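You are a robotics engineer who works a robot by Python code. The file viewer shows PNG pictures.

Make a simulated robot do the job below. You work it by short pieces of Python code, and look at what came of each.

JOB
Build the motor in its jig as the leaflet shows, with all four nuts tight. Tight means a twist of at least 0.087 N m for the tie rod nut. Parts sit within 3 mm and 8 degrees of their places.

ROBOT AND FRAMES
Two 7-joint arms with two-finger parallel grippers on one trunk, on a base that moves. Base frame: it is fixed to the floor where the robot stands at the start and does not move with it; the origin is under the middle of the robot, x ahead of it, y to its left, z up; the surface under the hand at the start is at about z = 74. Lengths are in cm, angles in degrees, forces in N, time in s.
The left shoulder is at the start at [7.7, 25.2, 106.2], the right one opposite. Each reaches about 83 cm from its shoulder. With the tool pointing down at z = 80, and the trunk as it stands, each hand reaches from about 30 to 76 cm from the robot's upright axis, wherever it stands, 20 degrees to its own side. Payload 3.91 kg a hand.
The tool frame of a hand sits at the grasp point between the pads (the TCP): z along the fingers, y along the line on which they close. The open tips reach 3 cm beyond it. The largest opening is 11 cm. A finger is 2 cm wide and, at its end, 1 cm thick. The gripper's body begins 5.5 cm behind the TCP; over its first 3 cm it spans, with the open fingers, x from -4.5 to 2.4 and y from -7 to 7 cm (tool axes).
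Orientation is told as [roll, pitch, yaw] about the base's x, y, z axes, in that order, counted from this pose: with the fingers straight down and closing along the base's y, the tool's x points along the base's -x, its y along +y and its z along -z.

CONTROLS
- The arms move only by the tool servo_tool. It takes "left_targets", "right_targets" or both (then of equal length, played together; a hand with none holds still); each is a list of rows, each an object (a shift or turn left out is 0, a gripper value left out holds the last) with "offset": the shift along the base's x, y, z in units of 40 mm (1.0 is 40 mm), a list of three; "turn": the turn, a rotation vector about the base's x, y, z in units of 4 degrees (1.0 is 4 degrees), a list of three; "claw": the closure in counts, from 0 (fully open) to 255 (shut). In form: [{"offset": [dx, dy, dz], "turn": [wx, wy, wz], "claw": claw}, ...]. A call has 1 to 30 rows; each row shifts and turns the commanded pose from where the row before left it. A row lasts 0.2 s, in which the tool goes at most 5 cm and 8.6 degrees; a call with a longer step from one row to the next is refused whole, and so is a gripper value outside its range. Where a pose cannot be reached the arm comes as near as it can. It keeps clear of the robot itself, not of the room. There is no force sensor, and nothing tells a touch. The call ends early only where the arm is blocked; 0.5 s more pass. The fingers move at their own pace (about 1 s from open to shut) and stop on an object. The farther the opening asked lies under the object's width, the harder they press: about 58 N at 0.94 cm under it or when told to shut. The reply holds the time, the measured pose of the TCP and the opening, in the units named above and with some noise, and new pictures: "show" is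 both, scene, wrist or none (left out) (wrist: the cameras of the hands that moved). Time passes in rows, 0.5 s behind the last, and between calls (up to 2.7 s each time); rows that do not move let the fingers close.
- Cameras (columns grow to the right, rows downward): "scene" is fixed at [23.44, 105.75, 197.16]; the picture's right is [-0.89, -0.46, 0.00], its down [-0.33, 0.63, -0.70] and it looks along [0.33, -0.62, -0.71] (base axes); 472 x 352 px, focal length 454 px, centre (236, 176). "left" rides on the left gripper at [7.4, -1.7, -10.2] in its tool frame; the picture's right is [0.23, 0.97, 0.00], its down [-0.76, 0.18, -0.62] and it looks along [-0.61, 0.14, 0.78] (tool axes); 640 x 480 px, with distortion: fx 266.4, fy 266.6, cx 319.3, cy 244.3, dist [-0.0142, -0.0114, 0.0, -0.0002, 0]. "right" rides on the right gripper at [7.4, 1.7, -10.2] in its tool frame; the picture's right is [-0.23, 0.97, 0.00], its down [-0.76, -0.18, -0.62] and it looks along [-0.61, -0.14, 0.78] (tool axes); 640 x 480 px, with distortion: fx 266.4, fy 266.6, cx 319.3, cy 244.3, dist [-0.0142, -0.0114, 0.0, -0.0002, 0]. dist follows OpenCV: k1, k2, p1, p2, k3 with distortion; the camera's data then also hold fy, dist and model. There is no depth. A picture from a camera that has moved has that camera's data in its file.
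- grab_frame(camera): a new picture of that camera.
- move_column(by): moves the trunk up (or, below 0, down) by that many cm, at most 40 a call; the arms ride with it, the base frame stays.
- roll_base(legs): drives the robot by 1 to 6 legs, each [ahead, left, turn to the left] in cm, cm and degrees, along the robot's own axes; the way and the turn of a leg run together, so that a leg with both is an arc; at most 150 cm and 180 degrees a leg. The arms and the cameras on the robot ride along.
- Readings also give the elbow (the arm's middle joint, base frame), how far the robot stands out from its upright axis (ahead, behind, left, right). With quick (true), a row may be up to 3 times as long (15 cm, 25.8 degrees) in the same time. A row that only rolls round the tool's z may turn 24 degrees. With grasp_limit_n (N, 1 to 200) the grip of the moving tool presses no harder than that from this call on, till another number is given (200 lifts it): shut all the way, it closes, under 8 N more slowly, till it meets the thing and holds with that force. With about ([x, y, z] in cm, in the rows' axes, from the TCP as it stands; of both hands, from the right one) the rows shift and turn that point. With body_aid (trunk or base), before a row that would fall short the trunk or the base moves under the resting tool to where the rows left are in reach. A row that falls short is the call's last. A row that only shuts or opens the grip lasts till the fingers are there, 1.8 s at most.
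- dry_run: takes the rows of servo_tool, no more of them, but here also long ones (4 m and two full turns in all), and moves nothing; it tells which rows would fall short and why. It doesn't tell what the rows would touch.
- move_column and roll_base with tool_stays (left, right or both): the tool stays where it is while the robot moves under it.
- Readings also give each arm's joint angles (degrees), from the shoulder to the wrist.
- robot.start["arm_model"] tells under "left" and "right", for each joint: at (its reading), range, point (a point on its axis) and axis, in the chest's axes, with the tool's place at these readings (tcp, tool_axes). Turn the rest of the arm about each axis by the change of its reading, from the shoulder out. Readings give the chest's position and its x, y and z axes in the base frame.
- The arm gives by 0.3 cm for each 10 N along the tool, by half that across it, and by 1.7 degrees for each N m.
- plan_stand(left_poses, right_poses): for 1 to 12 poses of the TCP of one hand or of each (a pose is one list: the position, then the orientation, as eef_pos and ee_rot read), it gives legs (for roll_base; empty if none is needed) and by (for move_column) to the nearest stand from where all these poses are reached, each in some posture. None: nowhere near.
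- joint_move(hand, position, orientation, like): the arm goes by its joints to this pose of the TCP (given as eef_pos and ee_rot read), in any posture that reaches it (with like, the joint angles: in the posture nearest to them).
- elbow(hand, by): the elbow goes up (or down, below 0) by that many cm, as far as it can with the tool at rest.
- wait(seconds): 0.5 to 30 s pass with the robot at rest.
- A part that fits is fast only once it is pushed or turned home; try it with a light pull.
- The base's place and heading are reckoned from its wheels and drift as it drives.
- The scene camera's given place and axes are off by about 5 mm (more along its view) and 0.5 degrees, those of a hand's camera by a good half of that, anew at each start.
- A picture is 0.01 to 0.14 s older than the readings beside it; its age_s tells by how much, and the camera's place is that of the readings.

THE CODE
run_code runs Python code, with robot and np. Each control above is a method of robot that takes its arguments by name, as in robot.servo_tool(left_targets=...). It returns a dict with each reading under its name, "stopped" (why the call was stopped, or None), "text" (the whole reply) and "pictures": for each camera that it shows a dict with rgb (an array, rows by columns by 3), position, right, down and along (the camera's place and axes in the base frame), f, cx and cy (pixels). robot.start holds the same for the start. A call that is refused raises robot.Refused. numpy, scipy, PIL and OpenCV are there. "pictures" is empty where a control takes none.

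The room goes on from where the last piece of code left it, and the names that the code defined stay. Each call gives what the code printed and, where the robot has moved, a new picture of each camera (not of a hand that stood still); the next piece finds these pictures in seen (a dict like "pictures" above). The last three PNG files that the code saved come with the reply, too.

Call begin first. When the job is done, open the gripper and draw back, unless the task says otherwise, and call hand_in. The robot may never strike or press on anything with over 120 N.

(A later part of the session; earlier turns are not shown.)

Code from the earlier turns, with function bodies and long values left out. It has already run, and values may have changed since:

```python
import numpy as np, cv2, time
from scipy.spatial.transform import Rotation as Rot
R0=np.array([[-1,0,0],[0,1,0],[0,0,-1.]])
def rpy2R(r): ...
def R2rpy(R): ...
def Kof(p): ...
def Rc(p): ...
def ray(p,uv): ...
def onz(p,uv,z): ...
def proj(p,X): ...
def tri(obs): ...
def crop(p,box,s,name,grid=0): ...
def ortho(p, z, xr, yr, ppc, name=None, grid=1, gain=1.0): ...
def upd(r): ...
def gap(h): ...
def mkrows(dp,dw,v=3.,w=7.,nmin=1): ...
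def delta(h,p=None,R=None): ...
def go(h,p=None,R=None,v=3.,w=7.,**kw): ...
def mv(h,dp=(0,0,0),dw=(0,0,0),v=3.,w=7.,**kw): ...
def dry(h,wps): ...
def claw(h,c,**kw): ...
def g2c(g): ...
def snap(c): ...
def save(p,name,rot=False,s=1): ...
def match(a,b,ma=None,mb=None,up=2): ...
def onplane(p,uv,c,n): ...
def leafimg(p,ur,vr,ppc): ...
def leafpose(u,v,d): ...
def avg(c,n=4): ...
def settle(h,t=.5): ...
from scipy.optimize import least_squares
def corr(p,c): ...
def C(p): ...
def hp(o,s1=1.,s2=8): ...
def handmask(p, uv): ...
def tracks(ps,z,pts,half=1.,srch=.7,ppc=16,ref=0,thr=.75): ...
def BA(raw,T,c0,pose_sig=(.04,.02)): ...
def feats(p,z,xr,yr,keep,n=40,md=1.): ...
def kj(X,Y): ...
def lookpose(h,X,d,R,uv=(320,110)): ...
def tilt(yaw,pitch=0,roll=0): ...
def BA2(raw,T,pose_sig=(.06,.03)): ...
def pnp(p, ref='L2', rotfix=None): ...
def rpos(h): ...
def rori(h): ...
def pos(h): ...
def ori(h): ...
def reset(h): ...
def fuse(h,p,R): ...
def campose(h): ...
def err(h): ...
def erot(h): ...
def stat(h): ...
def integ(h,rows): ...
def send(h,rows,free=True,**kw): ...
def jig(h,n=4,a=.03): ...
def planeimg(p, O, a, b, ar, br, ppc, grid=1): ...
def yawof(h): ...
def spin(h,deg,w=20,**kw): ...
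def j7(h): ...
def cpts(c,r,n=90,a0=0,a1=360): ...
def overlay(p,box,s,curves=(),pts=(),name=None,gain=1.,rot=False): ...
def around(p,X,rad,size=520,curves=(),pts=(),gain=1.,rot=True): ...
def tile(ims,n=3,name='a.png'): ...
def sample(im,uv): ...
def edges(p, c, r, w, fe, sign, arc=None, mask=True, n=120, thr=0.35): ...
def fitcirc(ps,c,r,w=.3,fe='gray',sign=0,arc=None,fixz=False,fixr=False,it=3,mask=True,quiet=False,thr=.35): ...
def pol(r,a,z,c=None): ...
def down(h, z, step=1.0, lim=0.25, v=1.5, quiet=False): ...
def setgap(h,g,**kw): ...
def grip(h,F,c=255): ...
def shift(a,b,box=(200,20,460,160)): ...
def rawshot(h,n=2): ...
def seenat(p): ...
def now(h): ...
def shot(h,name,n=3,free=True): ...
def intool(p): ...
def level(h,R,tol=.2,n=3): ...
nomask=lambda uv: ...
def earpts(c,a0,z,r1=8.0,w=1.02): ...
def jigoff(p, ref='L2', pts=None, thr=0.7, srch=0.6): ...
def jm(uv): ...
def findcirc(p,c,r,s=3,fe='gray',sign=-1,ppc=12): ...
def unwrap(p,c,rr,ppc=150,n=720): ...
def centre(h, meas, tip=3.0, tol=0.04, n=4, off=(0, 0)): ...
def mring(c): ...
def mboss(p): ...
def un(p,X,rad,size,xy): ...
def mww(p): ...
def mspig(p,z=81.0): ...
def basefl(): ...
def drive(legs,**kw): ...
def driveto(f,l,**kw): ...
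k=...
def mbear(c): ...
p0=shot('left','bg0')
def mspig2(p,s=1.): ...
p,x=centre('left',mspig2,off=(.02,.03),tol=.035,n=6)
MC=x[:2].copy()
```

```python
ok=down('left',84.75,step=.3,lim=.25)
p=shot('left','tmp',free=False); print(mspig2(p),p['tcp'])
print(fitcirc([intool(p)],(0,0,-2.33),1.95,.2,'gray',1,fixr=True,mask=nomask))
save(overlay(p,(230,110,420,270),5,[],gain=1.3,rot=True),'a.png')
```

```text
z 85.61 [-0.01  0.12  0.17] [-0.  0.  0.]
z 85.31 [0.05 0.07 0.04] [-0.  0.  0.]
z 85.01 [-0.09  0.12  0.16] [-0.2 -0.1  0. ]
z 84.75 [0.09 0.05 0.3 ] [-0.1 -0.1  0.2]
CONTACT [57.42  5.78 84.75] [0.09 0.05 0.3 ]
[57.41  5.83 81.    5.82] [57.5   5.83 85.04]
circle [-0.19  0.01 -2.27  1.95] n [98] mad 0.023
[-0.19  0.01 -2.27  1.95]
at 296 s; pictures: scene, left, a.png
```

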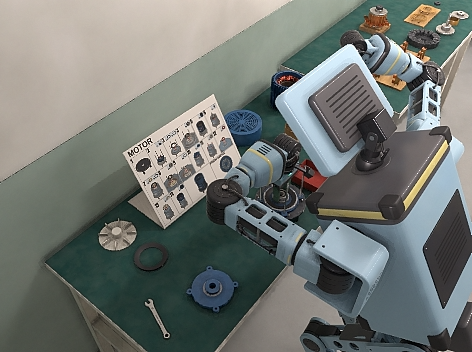

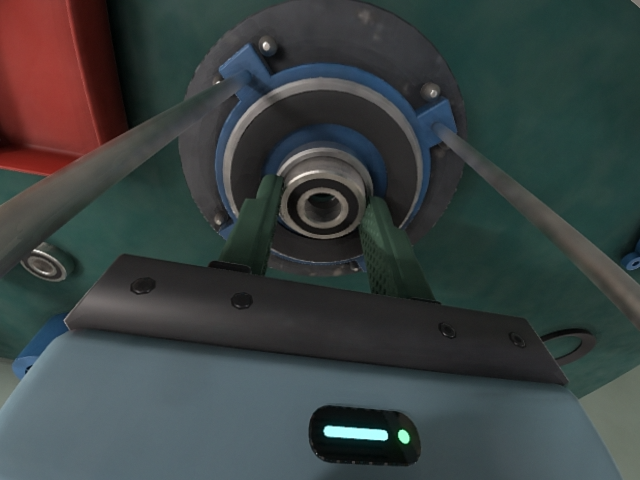

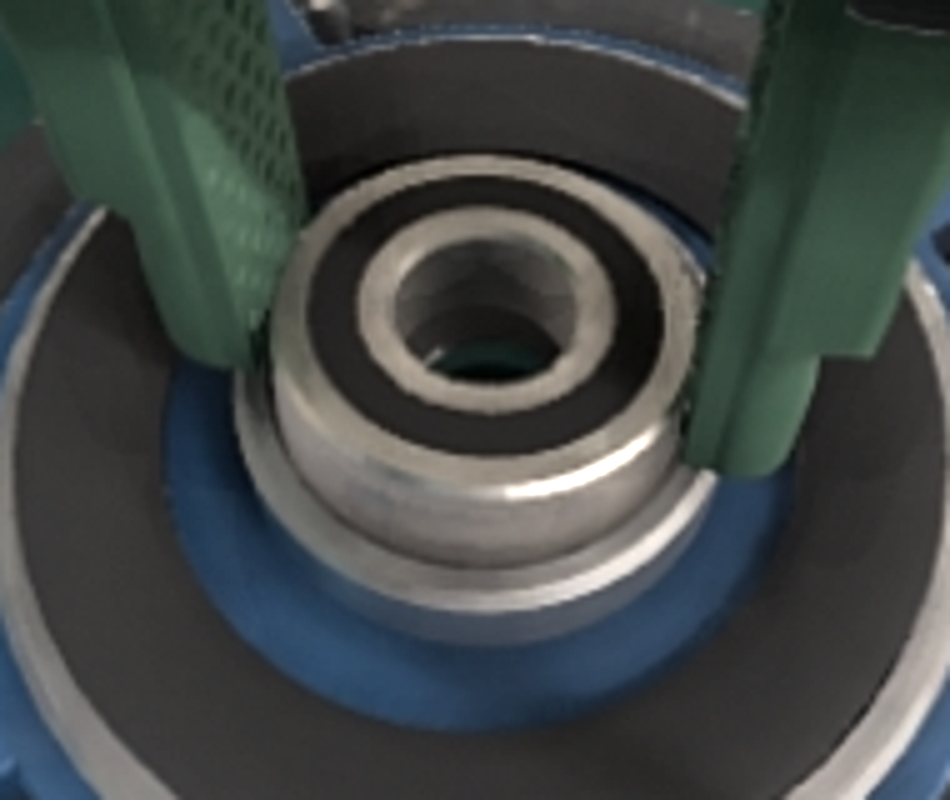

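```python
lib10=r'''
def rotp(p,c,R):
    # the picture in a frame turned by R about c (so that a tilted disc lies level)
    q=dict(p); q['position']=R.T@(p['position']-c)+c
    for k in('right','down','along'): q[k]=R.T@p[k]
    return q
def fit3d(ps,c,circs,t=(0,0),w=.2,it=4,mask=None,fixxy=False,quiet=False):
    # circs: (r,dz,feature,sign[,arc]) of coaxial circles; gives centre and tilt (about x, y in degrees)
    mask=mask or nomask
    x=np.r_[c,t].astype(float)
    Rt=lambda x:Rot.from_rotvec([x[3],x[4],0],degrees=True).as_matrix()
    for i in range(it):
        E=[[edges(rotp(p,x[:3],Rt(x)),x[:3]+[0,0,k[1]],k[0],w if i<2 else max(.1,w*.6),k[2],k[3],k[4] if len(k)>4 else None,mask) for k in circs] for p in ps]
        def f(x):
            return np.concatenate([np.linalg.norm(onz(rotp(p,x[:3],Rt(x)),e,x[2]+k[1])[:,:2]-x[:2],axis=1)-k[0] for p,Es in zip(ps,E) for e,k in zip(Es,circs) if len(e)>1])
        s=least_squares(f,x,loss='cauchy',f_scale=.02); x=s.x
    if not quiet: print('fit3d',x.round(2),'n',len(s.fun),'mad',np.median(np.abs(s.fun)).round(3))
    return x
'''
open('lib10.py','w').write(lib10); exec(lib10)
q0=intool(C('bg1'))
a=fitcirc([q0],(0,0,-2.33),1.95,.15,'gray',1,fixz=True,mask=nomask); b=fitcirc([q0],(0,0,-2.33),1.42,.15,'gray',-1,fixz=True,mask=nomask)
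BC=[(a[3],0,'gray',1),(b[3],0,'gray',-1)]
fit3d([q0],(0,0,-2.33),BC)
x=fit3d([intool(p)],(-.1,0,-2.3),BC,t=(0,8))
x=fit3d([p],(57.4,5.83,82.7),BC,t=(0,8))
```

```text
circle [-0.03  0.02 -2.33  1.95] n [120] mad 0.011
circle [-0.02  0.02 -2.33  1.41] n [120] mad 0.01
fit3d [-0.03  0.01 -2.32  0.12  0.22] n 240 mad 0.011
fit3d [ 0.05  0.01 -2.33  1.42  8.  ] n 240 mad 0.01
fit3d [57.57  5.82 82.72  2.48  7.11] n 240 mad 0.011
at 296 s; pictures: none, as the robot has not moved
```

```python
send('left',mkrows((0,0,.25),(0,0,0)),free=False)
setgap('left',5.6); settle('left',1)
p=shot('left','bp0'); x=mspig2(p); print(x)
y=fit3d([p],(x[0]+.1,x[1],82.6),BC,t=(0,4),w=.3)
save(overlay(p,(230,110,420,270),5,[],gain=1.3,rot=True),'a.png')
```

```text
[57.36  5.89 81.    5.82]
fit3d [57.68  5.73 82.67  3.91 14.97] n 189 mad 0.026
at 298 s; pictures: scene, left, a.png
```

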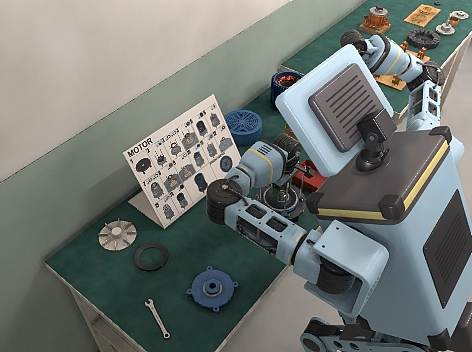

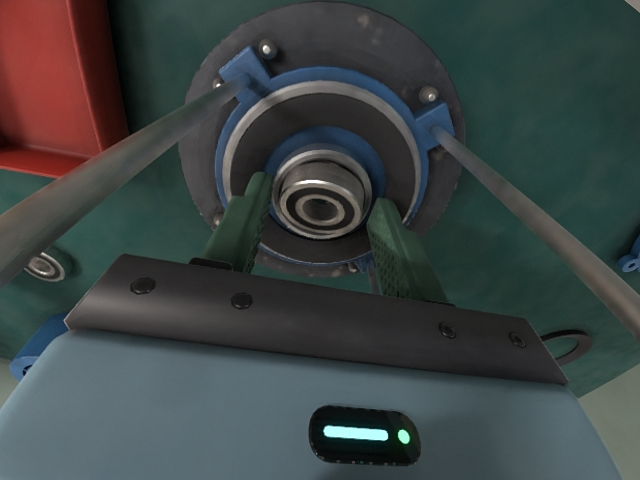

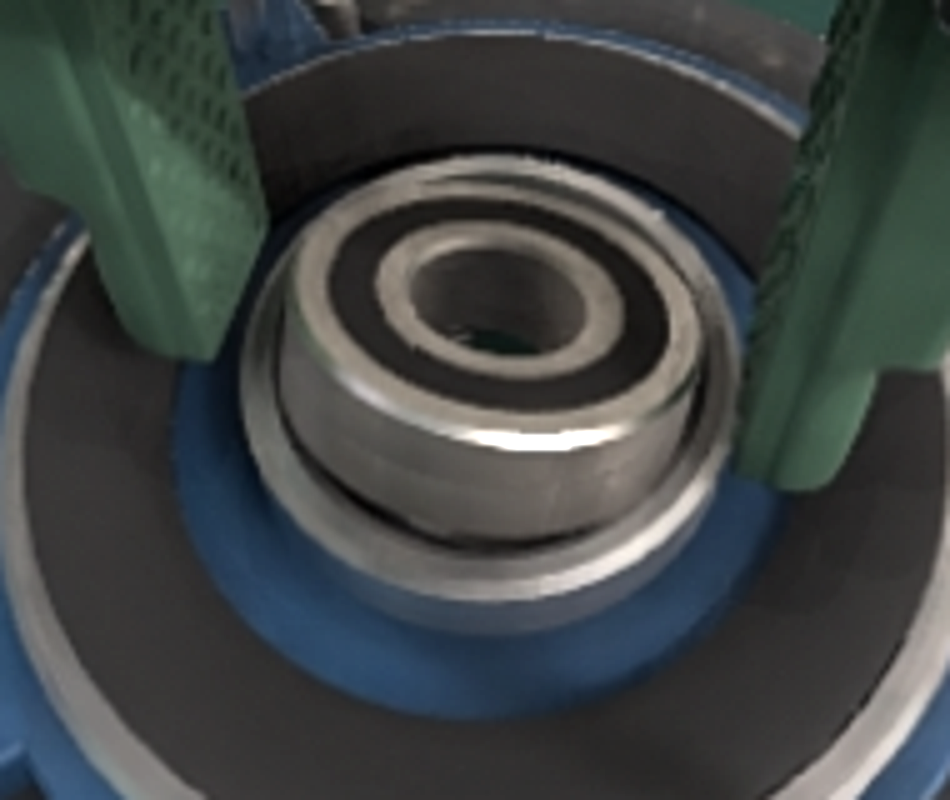

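```python
y=fit3d([p],(57.8,5.7,82.6),BC,t=(4,20),w=.3)
go('left',(57.55,5.83,84.85),v=1); print(err('left'))
grip('left',25); p=shot('left','tmp')
im1=overlay(p,(230,110,420,270),4,[],gain=1.3,rot=True)
send('left',mkrows((0,0,.5),(0,0,0),v=.25),free=False); print(err('left'))
send('left',mkrows((0,0,1.5),(0,0,0),v=.5),free=False); print(err('left'))
p=shot('left','tmp'); print(mspig2(p))
y=fit3d([intool(p)],(.3,0,-2.3),BC,t=(0,20),w=.3)
tile([im1,overlay(p,(230,110,420,270),4,[],gain=1.3,rot=True)])
```

```text
fit3d [57.74  5.8  82.32  8.24 21.13] n 240 mad 0.011
[-0.07 -0.01  0.05]
grip gap 4.57
[-0.13  0.09 -0.  ]
[-0.1   0.    0.08]
[57.43  5.84 81.    5.82]
fit3d [ 0.25 -0.02 -2.53  4.24 22.88] n 240 mad 0.009
at 302 s; pictures: scene, left, a.png
```

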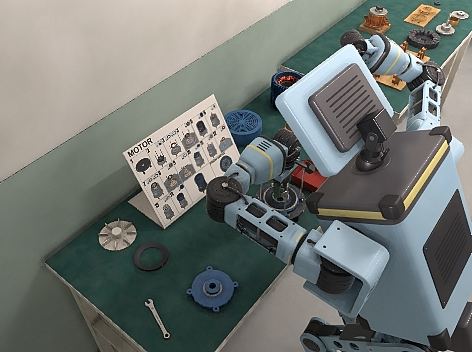

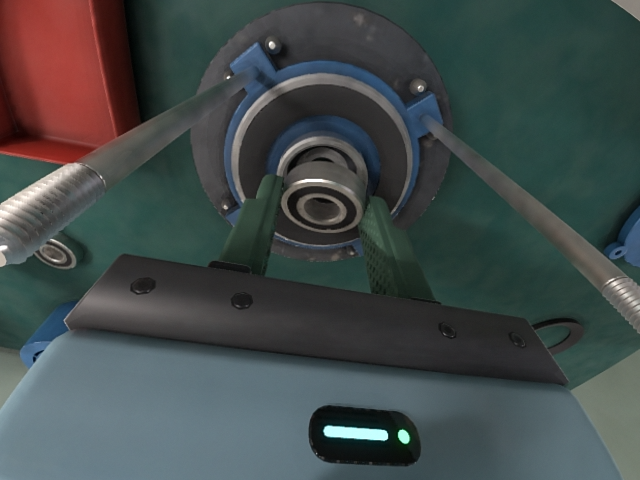

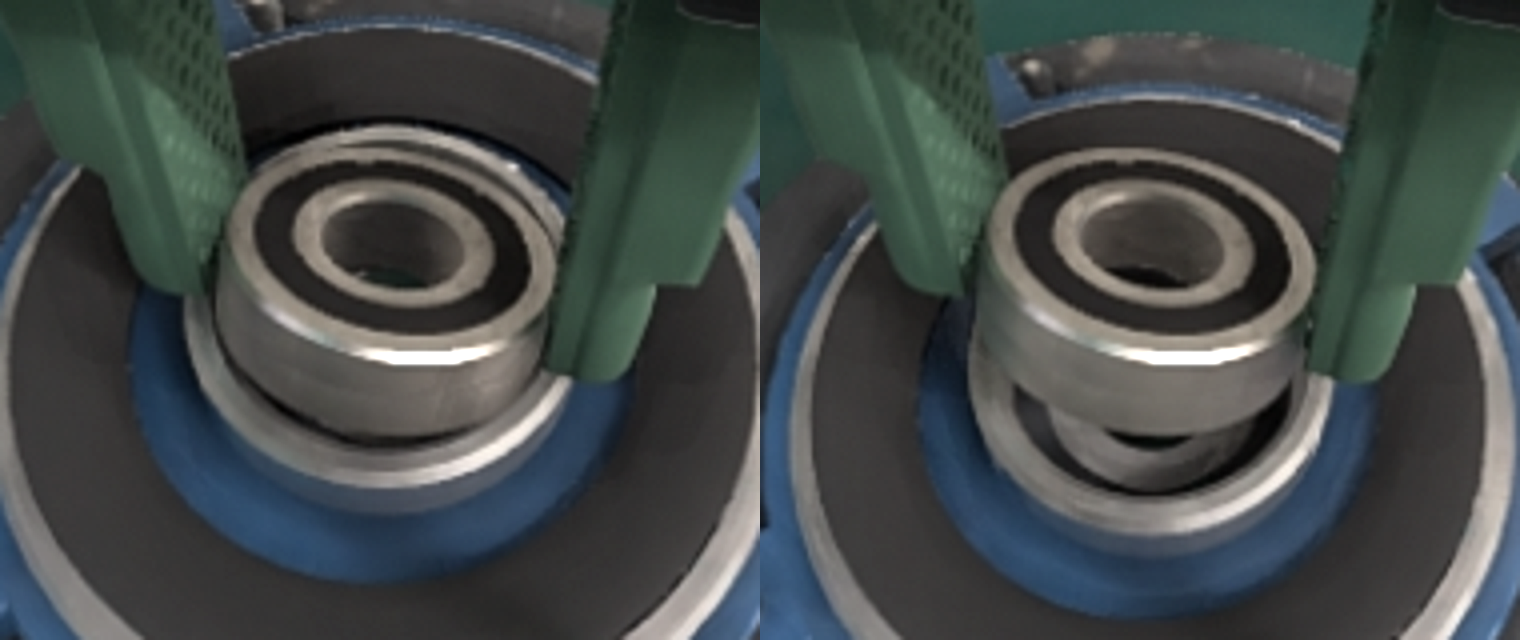

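```python
go('left',(*MC,101)); go('left',(61,28,101)); go('left',(61,28,80)); down('left',78.3,step=.4,lim=.3)
setgap('left',6.2); settle('left',1)
mv('left',(0,0,1),v=1)
p=shot('left','tmp'); k=findcirc(p,(61,28,75.4),1.95,3,'gray',1); print(k)
go('left',(*k[:2],79.2),v=1); level('left',tilt(-10.65))
p,x=centre('left',mbear(k),tol=.05)
down('left',77.65,step=.8,lim=.2)
grip('left',58); p0=shot('left','bg0')
mv('left',(0,0,2),v=1); settle('left'); p=shot('left','bg1'); stat('left')
hb=fit3d([intool(p)],(0,0,-2.3),BC); print(p0['tcp'],R2rpy(p0['R']))
go('left',(61,28,101)); go('left',(*MC,101),tilt(-10.65)); go('left',(*MC,87),v=2); settle('left'); stat('left')
p=shot('left','bq0'); fit3d([intool(p)],(0,0,-2.3),BC)
```

```text
z 79.50 [0.05 0.11 0.18] [-0.   0.   0.1]
z 79.10 [0.07 0.03 0.12] [ 0.1 -0.   0. ]
z 78.70 [0.01 0.17 0.09] [ 0.1 -0.   0. ]
z 78.30 [0.05 0.01 0.3 ] [ 0.1 -0.   0. ]
CONTACT [61.02 27.99 78.3 ] [0.05 0.01 0.3 ]
[60.59 28.26 75.4 ]
  tcp [60.63 28.29 79.29] [  0.3   0.2 -10.3] target [60.63 28.24 75.4   1.95] d [ 0.01 -0.07]
  tcp [60.63 28.28 79.29] [  0.3   0.2 -10.3] target [60.63 28.22 75.4   1.95] d [ 0.01 -0.08]
  tcp [60.6  28.18 79.24] [  0.3   0.3 -10.3] target [60.59 28.24 75.4   1.94] d [0.01 0.04]
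z 78.43 [0.06 0.03 0.14] [-0.  -0.   0.1]
z 77.65 [ 0.06 -0.07  0.13] [-0. -0.  0.]
grip gap 4.5
left est [60.61 28.18 79.65] [  0.3   0.2 -10.3] err [ 0.01  0.04 -0.  ] [-0. -0.  0.] gap 4.5 j [ 111.   45.  -93.  125. -102.   86. -100.] t 318.5
fit3d [ 0.03  0.02 -2.41 -0.16 -0.61] n 240 mad 0.011
[60.64 28.13 77.74] [  0.23   0.26 -10.31]
left est [57.5   5.77 86.99] [ -0.1  -0.1 -11. ] err [ 0.03 -0.02  0.  ] [-0. -0. -0.] gap 4.5 j [123.   5. -92. 100. -90.  88. -86.] t 325.0
fit3d [ 0.04  0.02 -2.42 -0.09 -0.55] n 239 mad 0.007
at 325 s; pictures: scene
```

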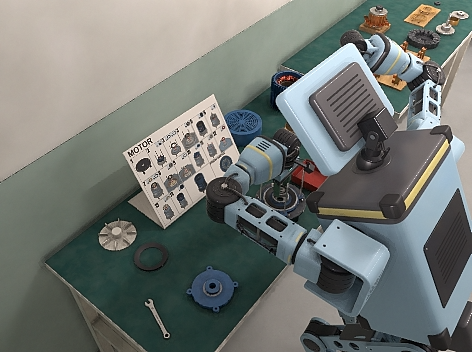

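```python
def mspig3(p,s=1.):
    k=findcirc(p,(*MC,80.8),5.85,s,'gray',-1); return fitcirc([p],k,5.85,.25,'gray',-1,fixz=True,mask=nomask,quiet=True)
def bstate(t=(0,0)):
    p=shot('left','tmp',free=False); s_=mspig3(p); h=fit3d([intool(p)],(.03,.02,-2.42),BC,t=t,quiet=True)
    M=p['R']@R0.T; n=Rot.from_rotvec([h[3],h[4],0],degrees=True).apply([0,0,1]); bot=p['tcp']+M@(h[:3]-1.4*n); nw=M@n
    print('cmd z %.2f'%pos('left')[2],'tcp',p['tcp'].round(2),'bottom',bot.round(2),'seat-bottom',(s_[:2]-bot[:2]).round(3),'r %.2f'%s_[3],'lean',np.degrees(nw[:2]).round(1))
    return p,s_[:2]-bot[:2],np.degrees(nw[:2]),bot
go('left',(*MC,85.7),tilt(-10.65),v=1)
for i in range(5):
    p,d,ln_,bot=bstate()
    if np.abs(d).max()<.03: break
    send('left',mkrows((*(d*.8),0),(0,0,0)),free=False)
print(fitcirc([p],(*MC,81.6),2.89,.15,'gray',-1,fixz=True,mask=nomask,arc=(0,75)))
```

```text
cmd z 85.72 tcp [57.28  5.89 85.83] bottom [57.33  5.88 82.01] seat-bottom [-0.01 -0.03] r 5.84 lean [-0.6  0.5]
circle [57.35  5.86 81.6   2.91] n [40] mad 0.008
[57.35  5.86 81.6   2.91]
at 326 s; pictures: scene, left
```

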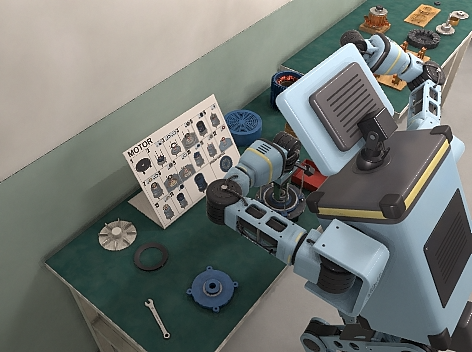

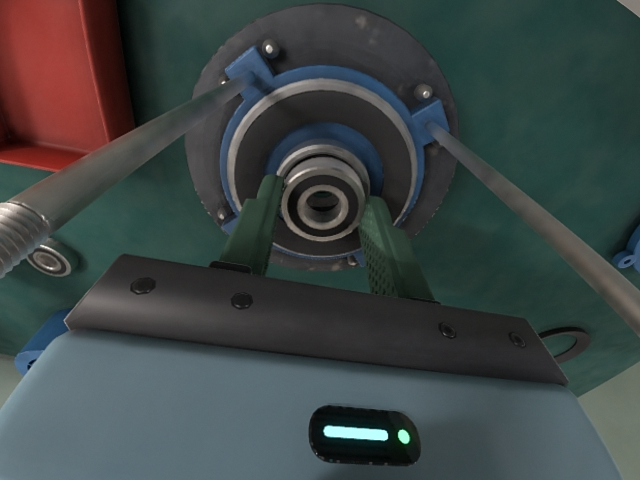

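```python
send('left',mkrows((.05,-.02,-.1),(0,0,0)),free=False)
for i in range(9):
    p,d,ln_,bot=bstate()
    if np.linalg.norm(ln_-[-.6,.5])>1.3 or pos('left')[2]<84.8: break
    c=np.clip((d-[-.05,0])*.6,-.05,.05) if bot[2]>81.6 else (0,0)
    send('left',mkrows((*c,-.1),(0,0,0)),free=False)
save(overlay(p,(230,110,420,270),5,[],gain=1.3,rot=True),'a.png')
```

```text
cmd z 85.62 tcp [57.28  5.88 85.84] bottom [57.34  5.87 82.02] seat-bottom [-0.   -0.02] r 5.85 lean [-0.6  0.4]
cmd z 85.52 tcp [57.49  5.8  85.69] bottom [57.53  5.79 81.87] seat-bottom [-0.15  0.01] r 5.85 lean [-0.5  0.5]
cmd z 85.42 tcp [57.47  5.81 85.57] bottom [57.53  5.8  81.75] seat-bottom [-0.12  0.07] r 5.81 lean [-0.6  0.5]
cmd z 85.32 tcp [57.34  5.89 85.47] bottom [57.39  5.88 81.65] seat-bottom [-0.04  0.03] r 5.85 lean [-0.6  0.4]
cmd z 85.22 tcp [57.44  5.88 85.36] bottom [57.5   5.87 81.54] seat-bottom [-0.03 -0.05] r 5.83 lean [-0.6  0.5]
cmd z 85.12 tcp [57.36  6.02 85.19] bottom [57.42  6.01 81.37] seat-bottom [-0.05 -0.04] r 5.83 lean [-0.6  0.4]
cmd z 85.02 tcp [57.4   5.92 85.24] bottom [57.46  5.91 81.42] seat-bottom [-0.04  0.03] r 5.86 lean [-0.7  0.5]
cmd z 84.92 tcp [57.49  5.9  85.14] bottom [57.54  5.89 81.33] seat-bottom [-0.03 -0.  ] r 5.88 lean [-0.5  0.5]
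cmd z 84.82 tcp [57.49  5.9  85.13] bottom [57.54  5.89 81.31] seat-bottom [-0.02  0.01] r 5.88 lean [-0.5  0.5]
at 331 s; pictures: scene, left, a.png
```

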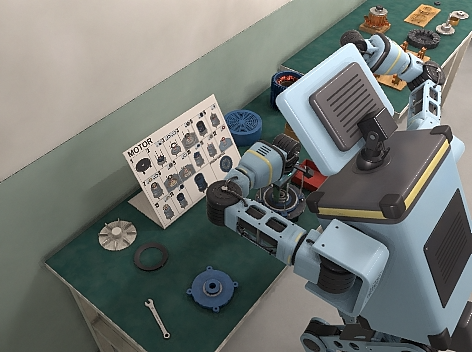

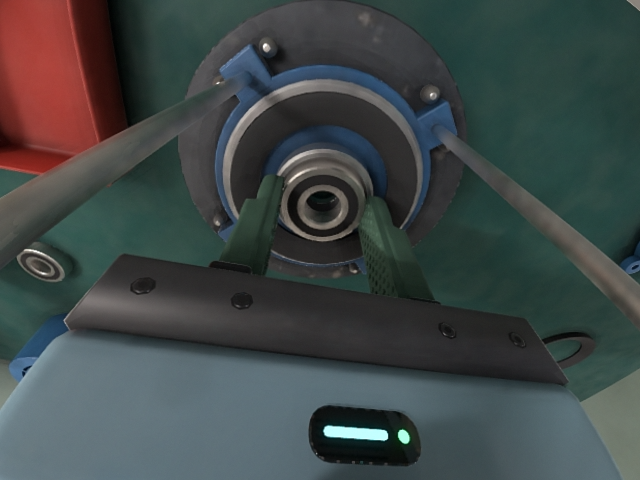

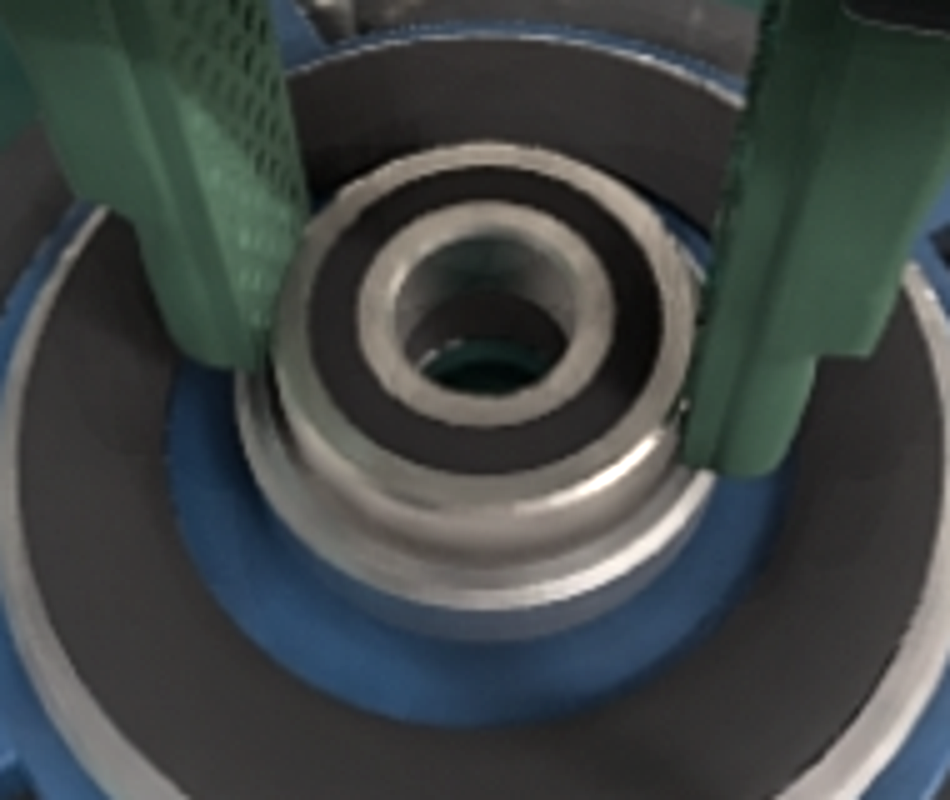

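```python
send('left',mkrows((0,0,.25),(0,0,0)),free=False)
setgap('left',5.6); settle('left',1); mv('left',(0,0,1),v=1)
p=shot('left','bp1'); x=mspig3(p); print(x)
k=findcirc(p,(*x[:2],82.3),1.95,1,'gray',1)
y=fit3d([p],k,BC,w=.25)
save(overlay(p,(230,110,420,270),5,[],gain=1.3,rot=True),'a.png')
```

```text
[57.38  5.84 80.8   5.85]
fit3d [57.44  5.86 81.56  0.23 -0.44] n 240 mad 0.011
at 334 s; pictures: scene, left, a.png
```

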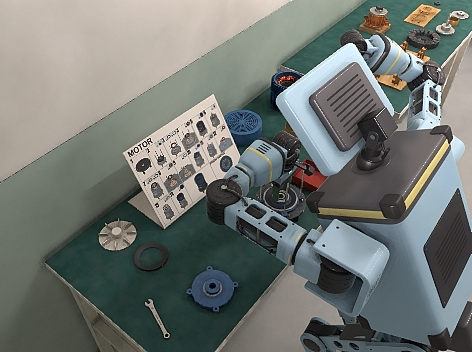

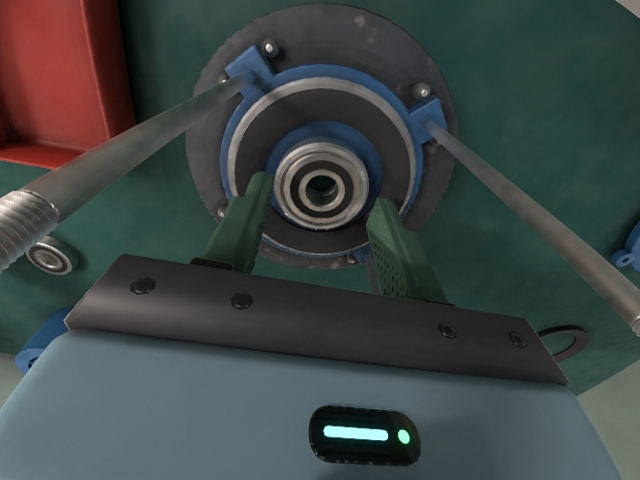

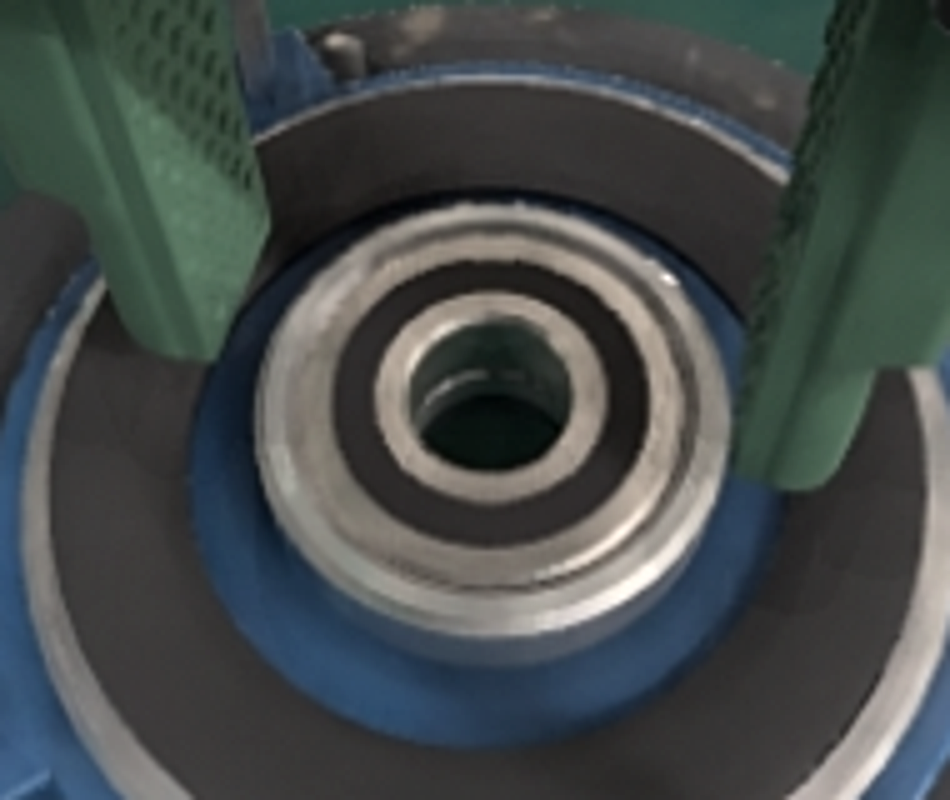

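```python
MC=np.array([57.41,5.85])
setgap('left',1.8,grasp_limit_n=200); go('left',(*MC,85.4),v=1)
down('left',84.0,step=.2,lim=.45)
mv('left',(0,0,1.5),v=1); setgap('left',6); p=shot('left','bp2'); x=mspig3(p); print(x); y=fit3d([p],(*x[:2],81.6),BC,w=.25)
go('left',(*MC,102)); go('left',(60,38,104),tilt(10)); stat('left')
```

```text
z 85.19 [0.18 0.02 0.15] [-0.1 -0.   0.1]
z 84.99 [ 0.03 -0.04  0.07] [-0.1 -0.   0.1]
z 84.79 [-0.05  0.    0.17] [-0.1 -0.   0.1]
z 84.59 [-0.02  0.03  0.22] [-0.1 -0.   0.1]
z 84.39 [0.   0.03 0.38] [-0.1 -0.   0.1]
z 84.19 [0.   0.03 0.58] [ 0.  -0.   0.1]
CONTACT [57.42  5.87 84.19] [0.   0.03 0.58]
[57.34  5.87 80.8   5.84]
fit3d [57.42  5.89 81.57  0.2   0.08] n 240 mad 0.009
left est [ 60.04  37.92 104.01] [ 0.   0.2 10. ] err [ 0.03 -0.07  0.  ] [-0.  0.  0.] gap 5.99 j [140.  60. -78. 125. -66. 107. -90.] t 344.5
at 344 s; pictures: scene, left
```

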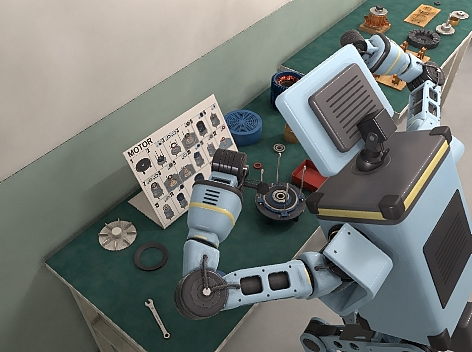

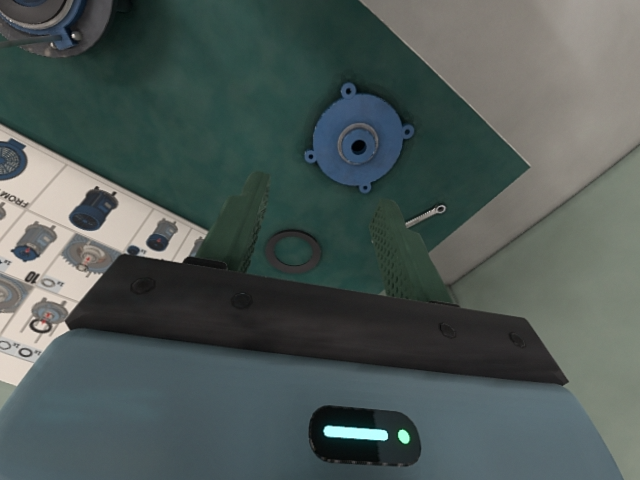

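```python
go('left',(58,40,108)); go('right',(52,-24,108),tilt(-30))
driveto(14,-8); driveto(22,-8)
setgap('right',11,grasp_limit_n=200)
stat('right')
r=dry('right',[((76,-51,103),tilt(-30))])
```

```text
base [12.1, -10.61, -9.8] [13.8 -8.2 -9.8] [46.3, 31.1, 60.5, 62.1]
base [20.48, -11.86, -9.7] [22.3 -7.9 -9.7] [46.3, 31.1, 60.5, 62.1]
right est [ 54.61 -54.2  107.79] [ -0.2  -0.2 -29.7] err [-0.01  0.    0.  ] [0. 0. 0.] gap 10.98 j [ 144.   68.  -79.  113.  -69.  116. -110.] t 352.6
every row is in reach
at 353 s; pictures: scene, right, left
```

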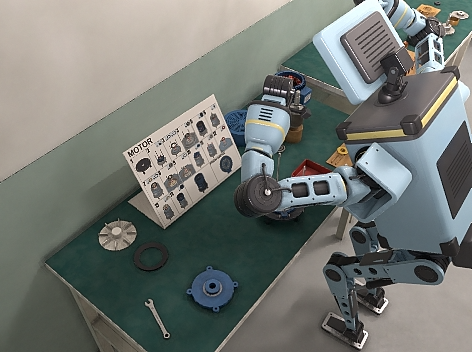

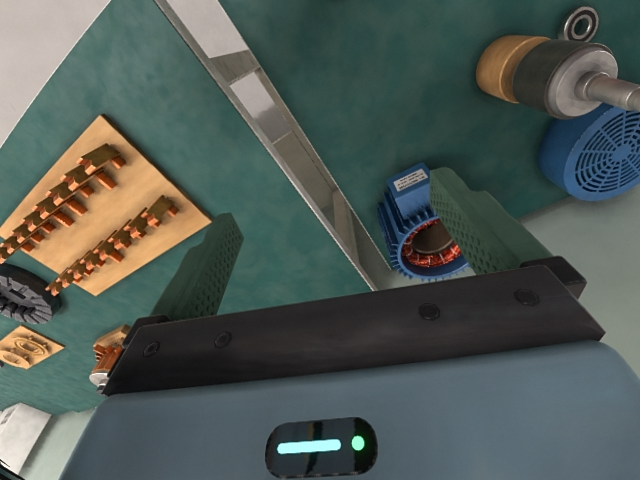

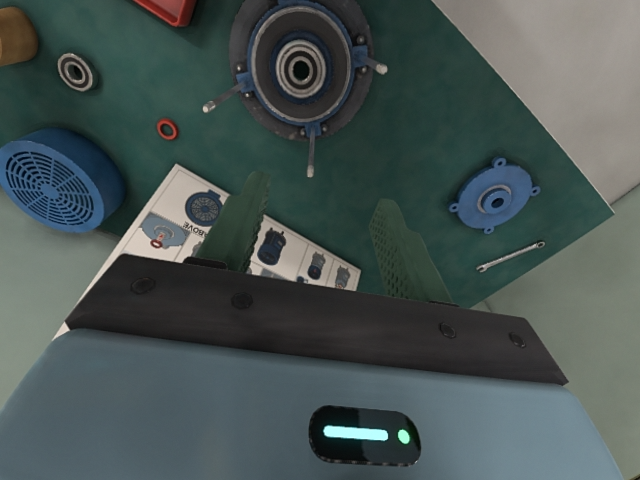

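```python
shot('right','S0'); shot('left','L6')
ims=[]
for i,(P,yaw) in enumerate([((78,-52,103),-25),((78,-52,100),-115),((78,-52,100),-205)]):
    if i: spin('right',-90)
    go('right',P,tilt(yaw)); settle('right'); stat('right'); p=shot('right','S%d'%(i+1))
    ims.append(around(p,(78,-52,87),12,800,gain=1.4))
tile(ims[:2]); save(ims[2],'b.png')
```

```text
right est [ 77.99 -51.88 103.11] [ -0.3   0.  -25.1] err [-0.01  0.08  0.1 ] [-0.   0.  -0.1] gap 10.98 j [ 139.   33.  -92.   61.  -81.  103. -136.] t 355.3
right est [ 77.99 -51.99  99.95] [  -0.    -0.1 -114.9] err [-0.02 -0.01 -0.07] [-0.1  0.1  0.2] gap 10.98 j [137.  35. -96.  64. -80.  98. -46.] t 358.0
right est [ 78.02 -52.01  99.98] [ -0.    0.  155.1] err [ 0.05 -0.02 -0.02] [ 0.  -0.1  0.1] gap 10.98 j [ 141.   34. -103.   64.  -76.   95.   43.] t 360.5
at 361 s; pictures: scene, right, a.png, b.png
```

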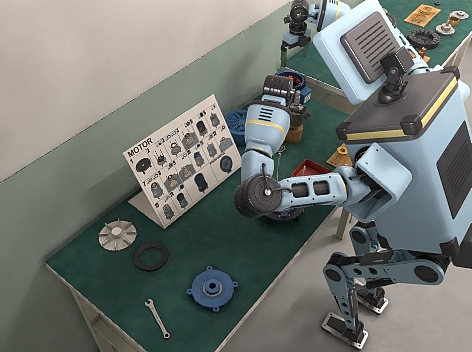

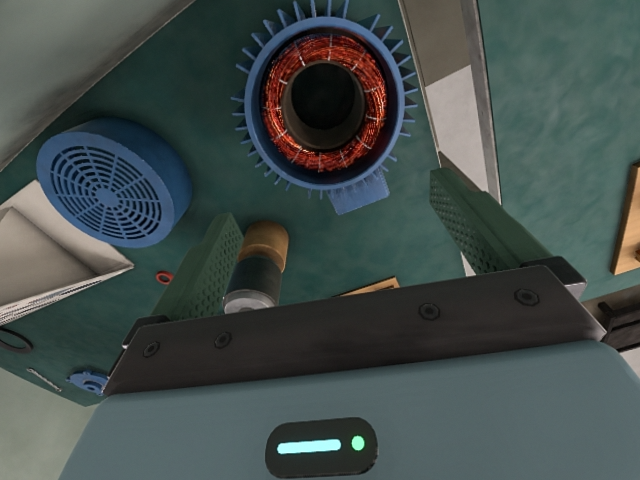

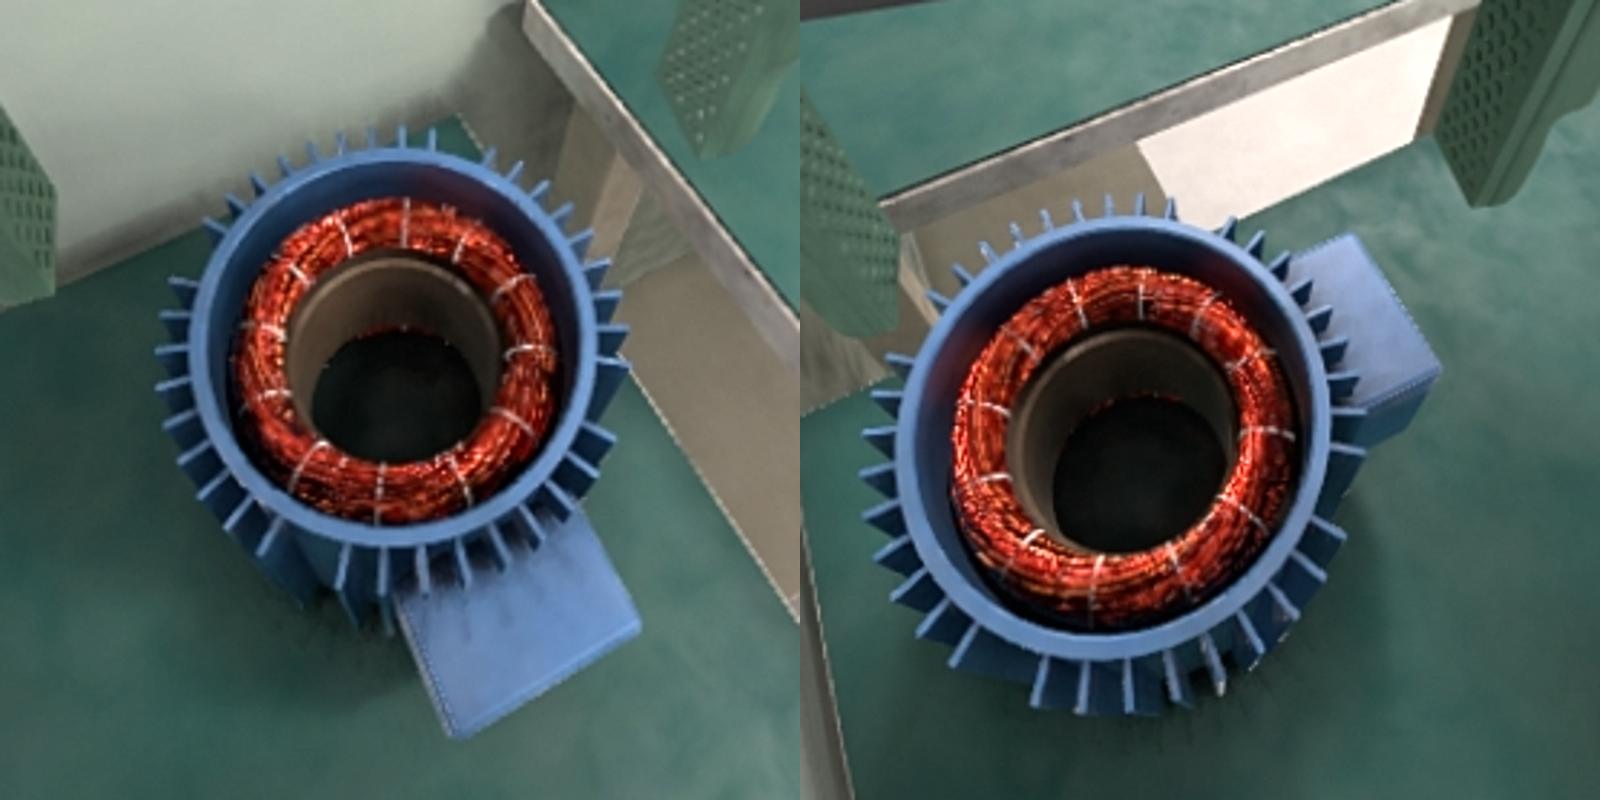

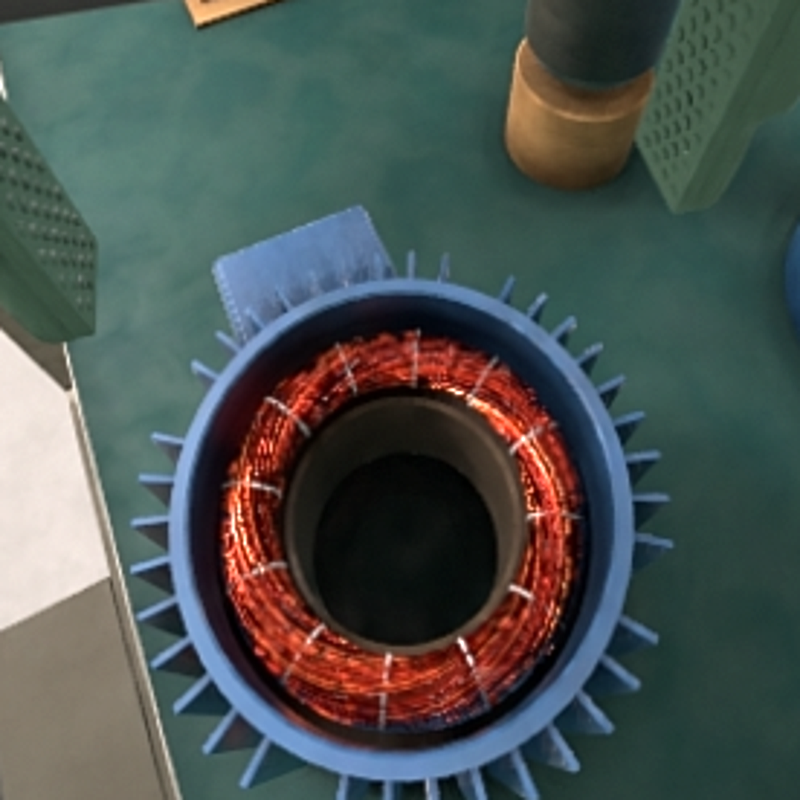

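```python
ps=[C('S%d'%i) for i in(1,2,3)]
X,e=tri([(p,un(p,(78,-52,87),12,800,xy)) for p,xy in zip(ps,[(392,350),(314,437),(400,530)])]); print(X,e)
k=findcirc(ps[1],X,5.85,1.5,'gray',1); print(k)
Si_=fitcirc(ps,k,5.85,.4,'gray',1,mask=nomask); So_=fitcirc(ps,Si_[:3],6.35,.25,'gray',-1,mask=nomask)
Wc=fitcirc(ps,(*Si_[:2],Si_[2]-2),3.6,.5,'red',1,mask=nomask);Wo_=fitcirc(ps,(*Si_[:2],Si_[2]-2),5.5,.5,'red',-1,mask=nomask)
for xy in[[(455,738),(642,372),(362,207)],[(641,630),(555,236),(214,262)]]:
    print('box',tri([(p,un(p,(78,-52,87),12,800,a)) for p,a in zip(ps,xy)]))
for xy in[[(381,488),(192,480+0),(0,0)]]: pass
om=np.mean([ortho(p,Si_[2],(Si_[0]-12,Si_[0]+10),(Si_[1]-10,Si_[1]+10),40,grid=0).astype('f4') for p in ps[:2]],0)
save(np.clip(om*1.4,0,255).astype('u1'),'a.png')
def finangles(ps,c,z,r=(6.65,7.1)):
    t=np.radians(np.arange(0,360,.25)); out=[]
    for p in ps:
        rs=np.linspace(*r,6); P=np.stack([c[0]+rs[:,None]*np.cos(t),c[1]+rs[:,None]*np.sin(t),np.full((6,len(t)),z)],-1)
        uv=proj(p,P.reshape(-1,3)).reshape(6,-1,2); g=sample(p['rgb'][...,2].astype('f4'),uv).mean(0); g=g-cv2.GaussianBlur(g[None],(0,0),12)[0]
        ph=np.angle((g*np.exp(-1j*40*t)).sum()); out.append((-np.degrees(ph)/40)%9)
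    return out
print(finangles(ps,Si_,Si_[2]))
```

```text
[ 80.34 -53.65  83.14] [array([-0.8,  0.4]), array([-0.4, -0.4]), array([-0.6,  0.1])]
[ 78.66 -55.41  83.14]
circle [ 78.58 -55.32  82.92   5.91] n [67, 78, 68] mad 0.104
circle [ 78.39 -55.45  82.39   6.5 ] n [46, 56, 64] mad 0.078
circle [ 79.3  -54.17  82.93   3.95] n [51, 66, 69] mad 0.124
circle [ 79.54 -54.55  83.22   5.18] n [73, 94, 65] mad 0.106
box (array([ 70.64, -48.22,  84.72]), [array([-0. ,  0.1]), array([ 0.1, -0.3]), array([0.2, 0.2])])
box (array([ 69.21, -53.87,  84.61]), [array([-0. , -0.5]), array([0.4, 0.3]), array([-0.3, -0. ])])
[np.float64(5.075843308683031), np.float64(1.267687403208702), np.float64(8.12870695892375)]
at 361 s; pictures: a.png
```

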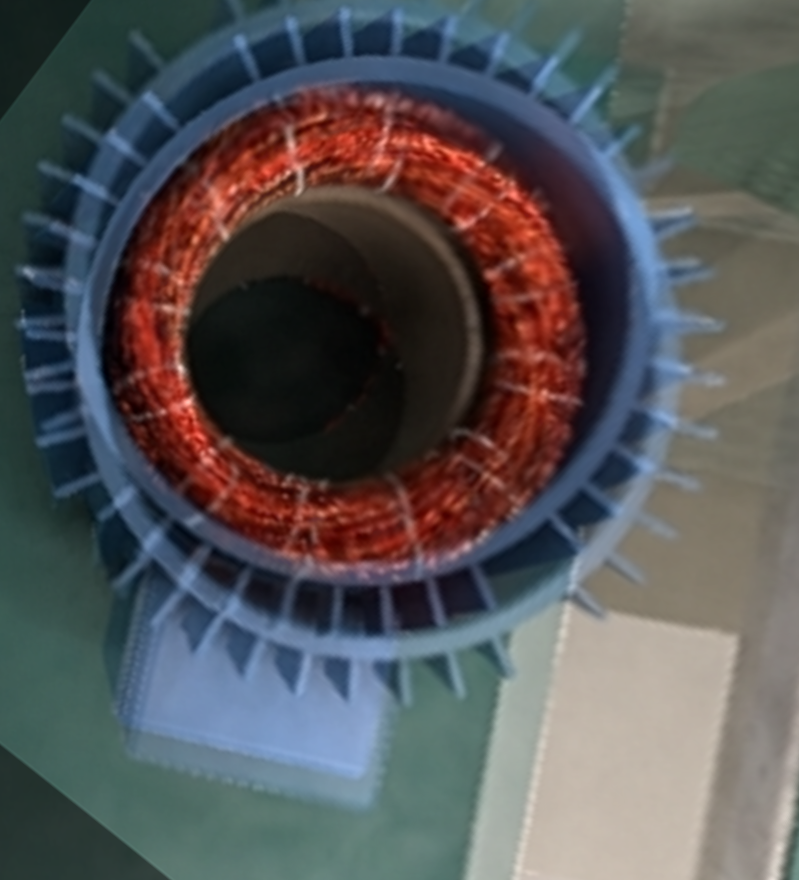

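```python
pk=[[(207,350),(582,340),(394,164),(394,527),(262,215),(530,470)],[(116,440),(512,420),(330,232),(305,635),(180,285),(455,570)],[(190,540),(614,530),(410,294),(405,753),(250,370),(555,690)]]
E=[np.array([un(p,(78,-52,87),12,800,a) for a in q]) for p,q in zip(ps,pk)]
f=lambda x:np.concatenate([np.linalg.norm(onz(p,e,x[2])[:,:2]-x[:2],axis=1)-x[3] for p,e in zip(ps,E)])
x=least_squares(f,[79,-53,87,5.9]).x; print(x,f(x))
Si_=fitcirc(ps,x[:3],x[3],.25,'gray',1,mask=nomask); So_=fitcirc(ps,Si_[:3],Si_[3]+.5,.2,'gray',-1,mask=nomask)
Wc=fitcirc(ps,(*Si_[:2],Si_[2]-2),3.6,.5,'red',1,mask=nomask);Wo_=fitcirc(ps,(*Si_[:2],Si_[2]-2),5.4,.5,'red',-1,mask=nomask)
om=np.mean([ortho(p,Si_[2],(Si_[0]-12,Si_[0]+10),(Si_[1]-10,Si_[1]+10),40,grid=0).astype('f4') for p in ps[:2]],0)
print(finangles(ps,Si_,Si_[2]))
tile([np.clip(om*1.4,0,255).astype('u1'),around(C('r22'),(74,-52,80),9,800,gain=2)])
```

```text
[ 80.04 -53.42  86.72   5.94] [-0.05  0.06 -0.12 -0.02 -0.01  0.04 -0.06 -0.01 -0.03 -0.05  0.26  0.07 -0.07  0.03  0.05 -0.06 -0.13  0.11]
circle [ 79.99 -53.41  86.91   5.92] n [120, 120, 120] mad 0.024
circle [ 80.03 -53.39  86.98   6.41] n [95, 87, 97] mad 0.015
circle [ 80.05 -53.38  84.37   3.8 ] n [114, 97, 115] mad 0.048
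circle [ 80.02 -53.5   85.31   5.19] n [119, 113, 113] mad 0.095
[np.float64(4.996679904889937), np.float64(5.3424288170979555), np.float64(5.095261428480434)]
at 361 s; pictures: a.png
```

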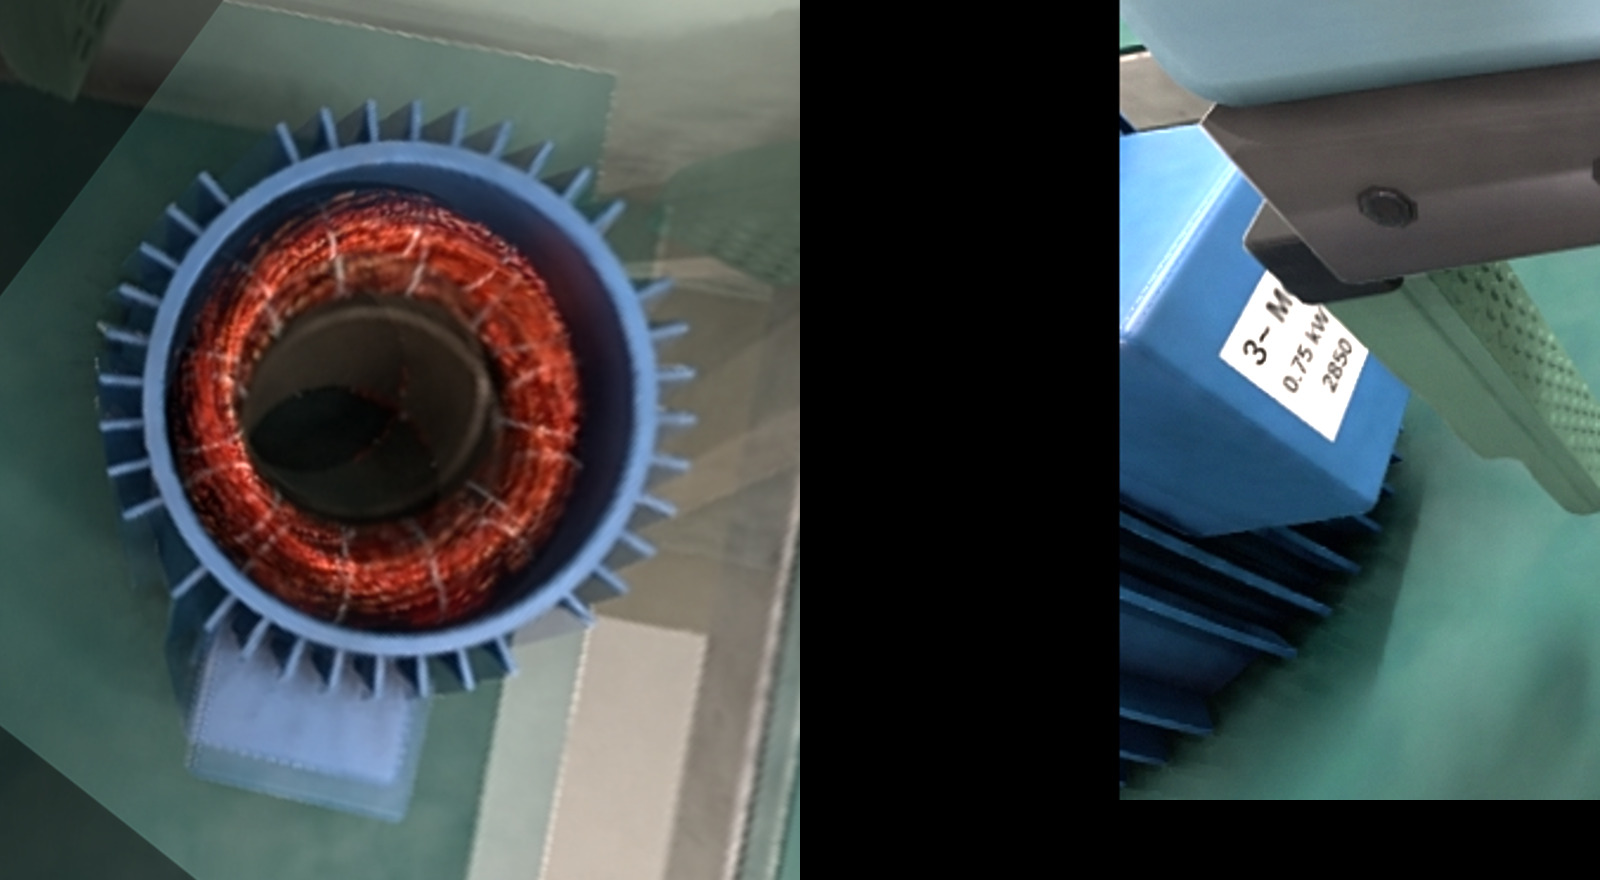

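```python
core=fitcirc(ps,(80.02,-53.4,83.2),3.25,.3,'gray',0,mask=nomask,arc=(100,180))
corb=fitcirc(ps,(80.02,-53.4,77.5),3.25,.4,'gray',1,mask=nomask,arc=(100,180))
ims=[around(ps[1],(80,-53.4,85),7,700,[cpts(core[:3],core[3],40),cpts(corb[:3],corb[3],40)],gain=2)]
SC=np.array([80.01,-53.4,86.97])
spin('right',190); setgap('right',1.5)
go('right',(*SC[:2],91),tilt(-12.85)); settle('right'); level('right',tilt(-12.85)); stat('right')
def mstat(c):
    def f(p):
        k=findcirc(p,c,5.92,1,'gray',1); return fitcirc([p],k,5.92,.2,'gray',1,fixr=True,mask=nomask,quiet=True)
    return f
p,x=centre('right',mstat(SC),tol=.06)
print(finangles([p],x,x[2]))
ims.append(overlay(p,(140,0,520,300),2.3,[cpts(x[:3],5.92,60)],gain=1.4,rot=True)); tile(ims)
```

```text
circle [ 80.02 -53.38  83.31   3.49] n [49, 39, 42] mad 0.018
circle [ 80.03 -53.37  76.95   3.6 ] n [49, 48, 45] mad 0.033
right est [ 80.09 -53.42  91.04] [  0.1   0.1 -12.8] err [-0.08  0.02  0.01] [-0. -0. -0.] gap 1.57 j [ 127.   34.  -94.   59.  -86.   91. -152.] t 366.3
  tcp [ 80.02 -53.4   91.07] [  0.1   0.1 -12.8] target [ 79.97 -53.44  86.97   5.92] d [-0.04 -0.05]
[np.float64(4.85900429141174)]
at 366 s; pictures: scene, right, a.png
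```

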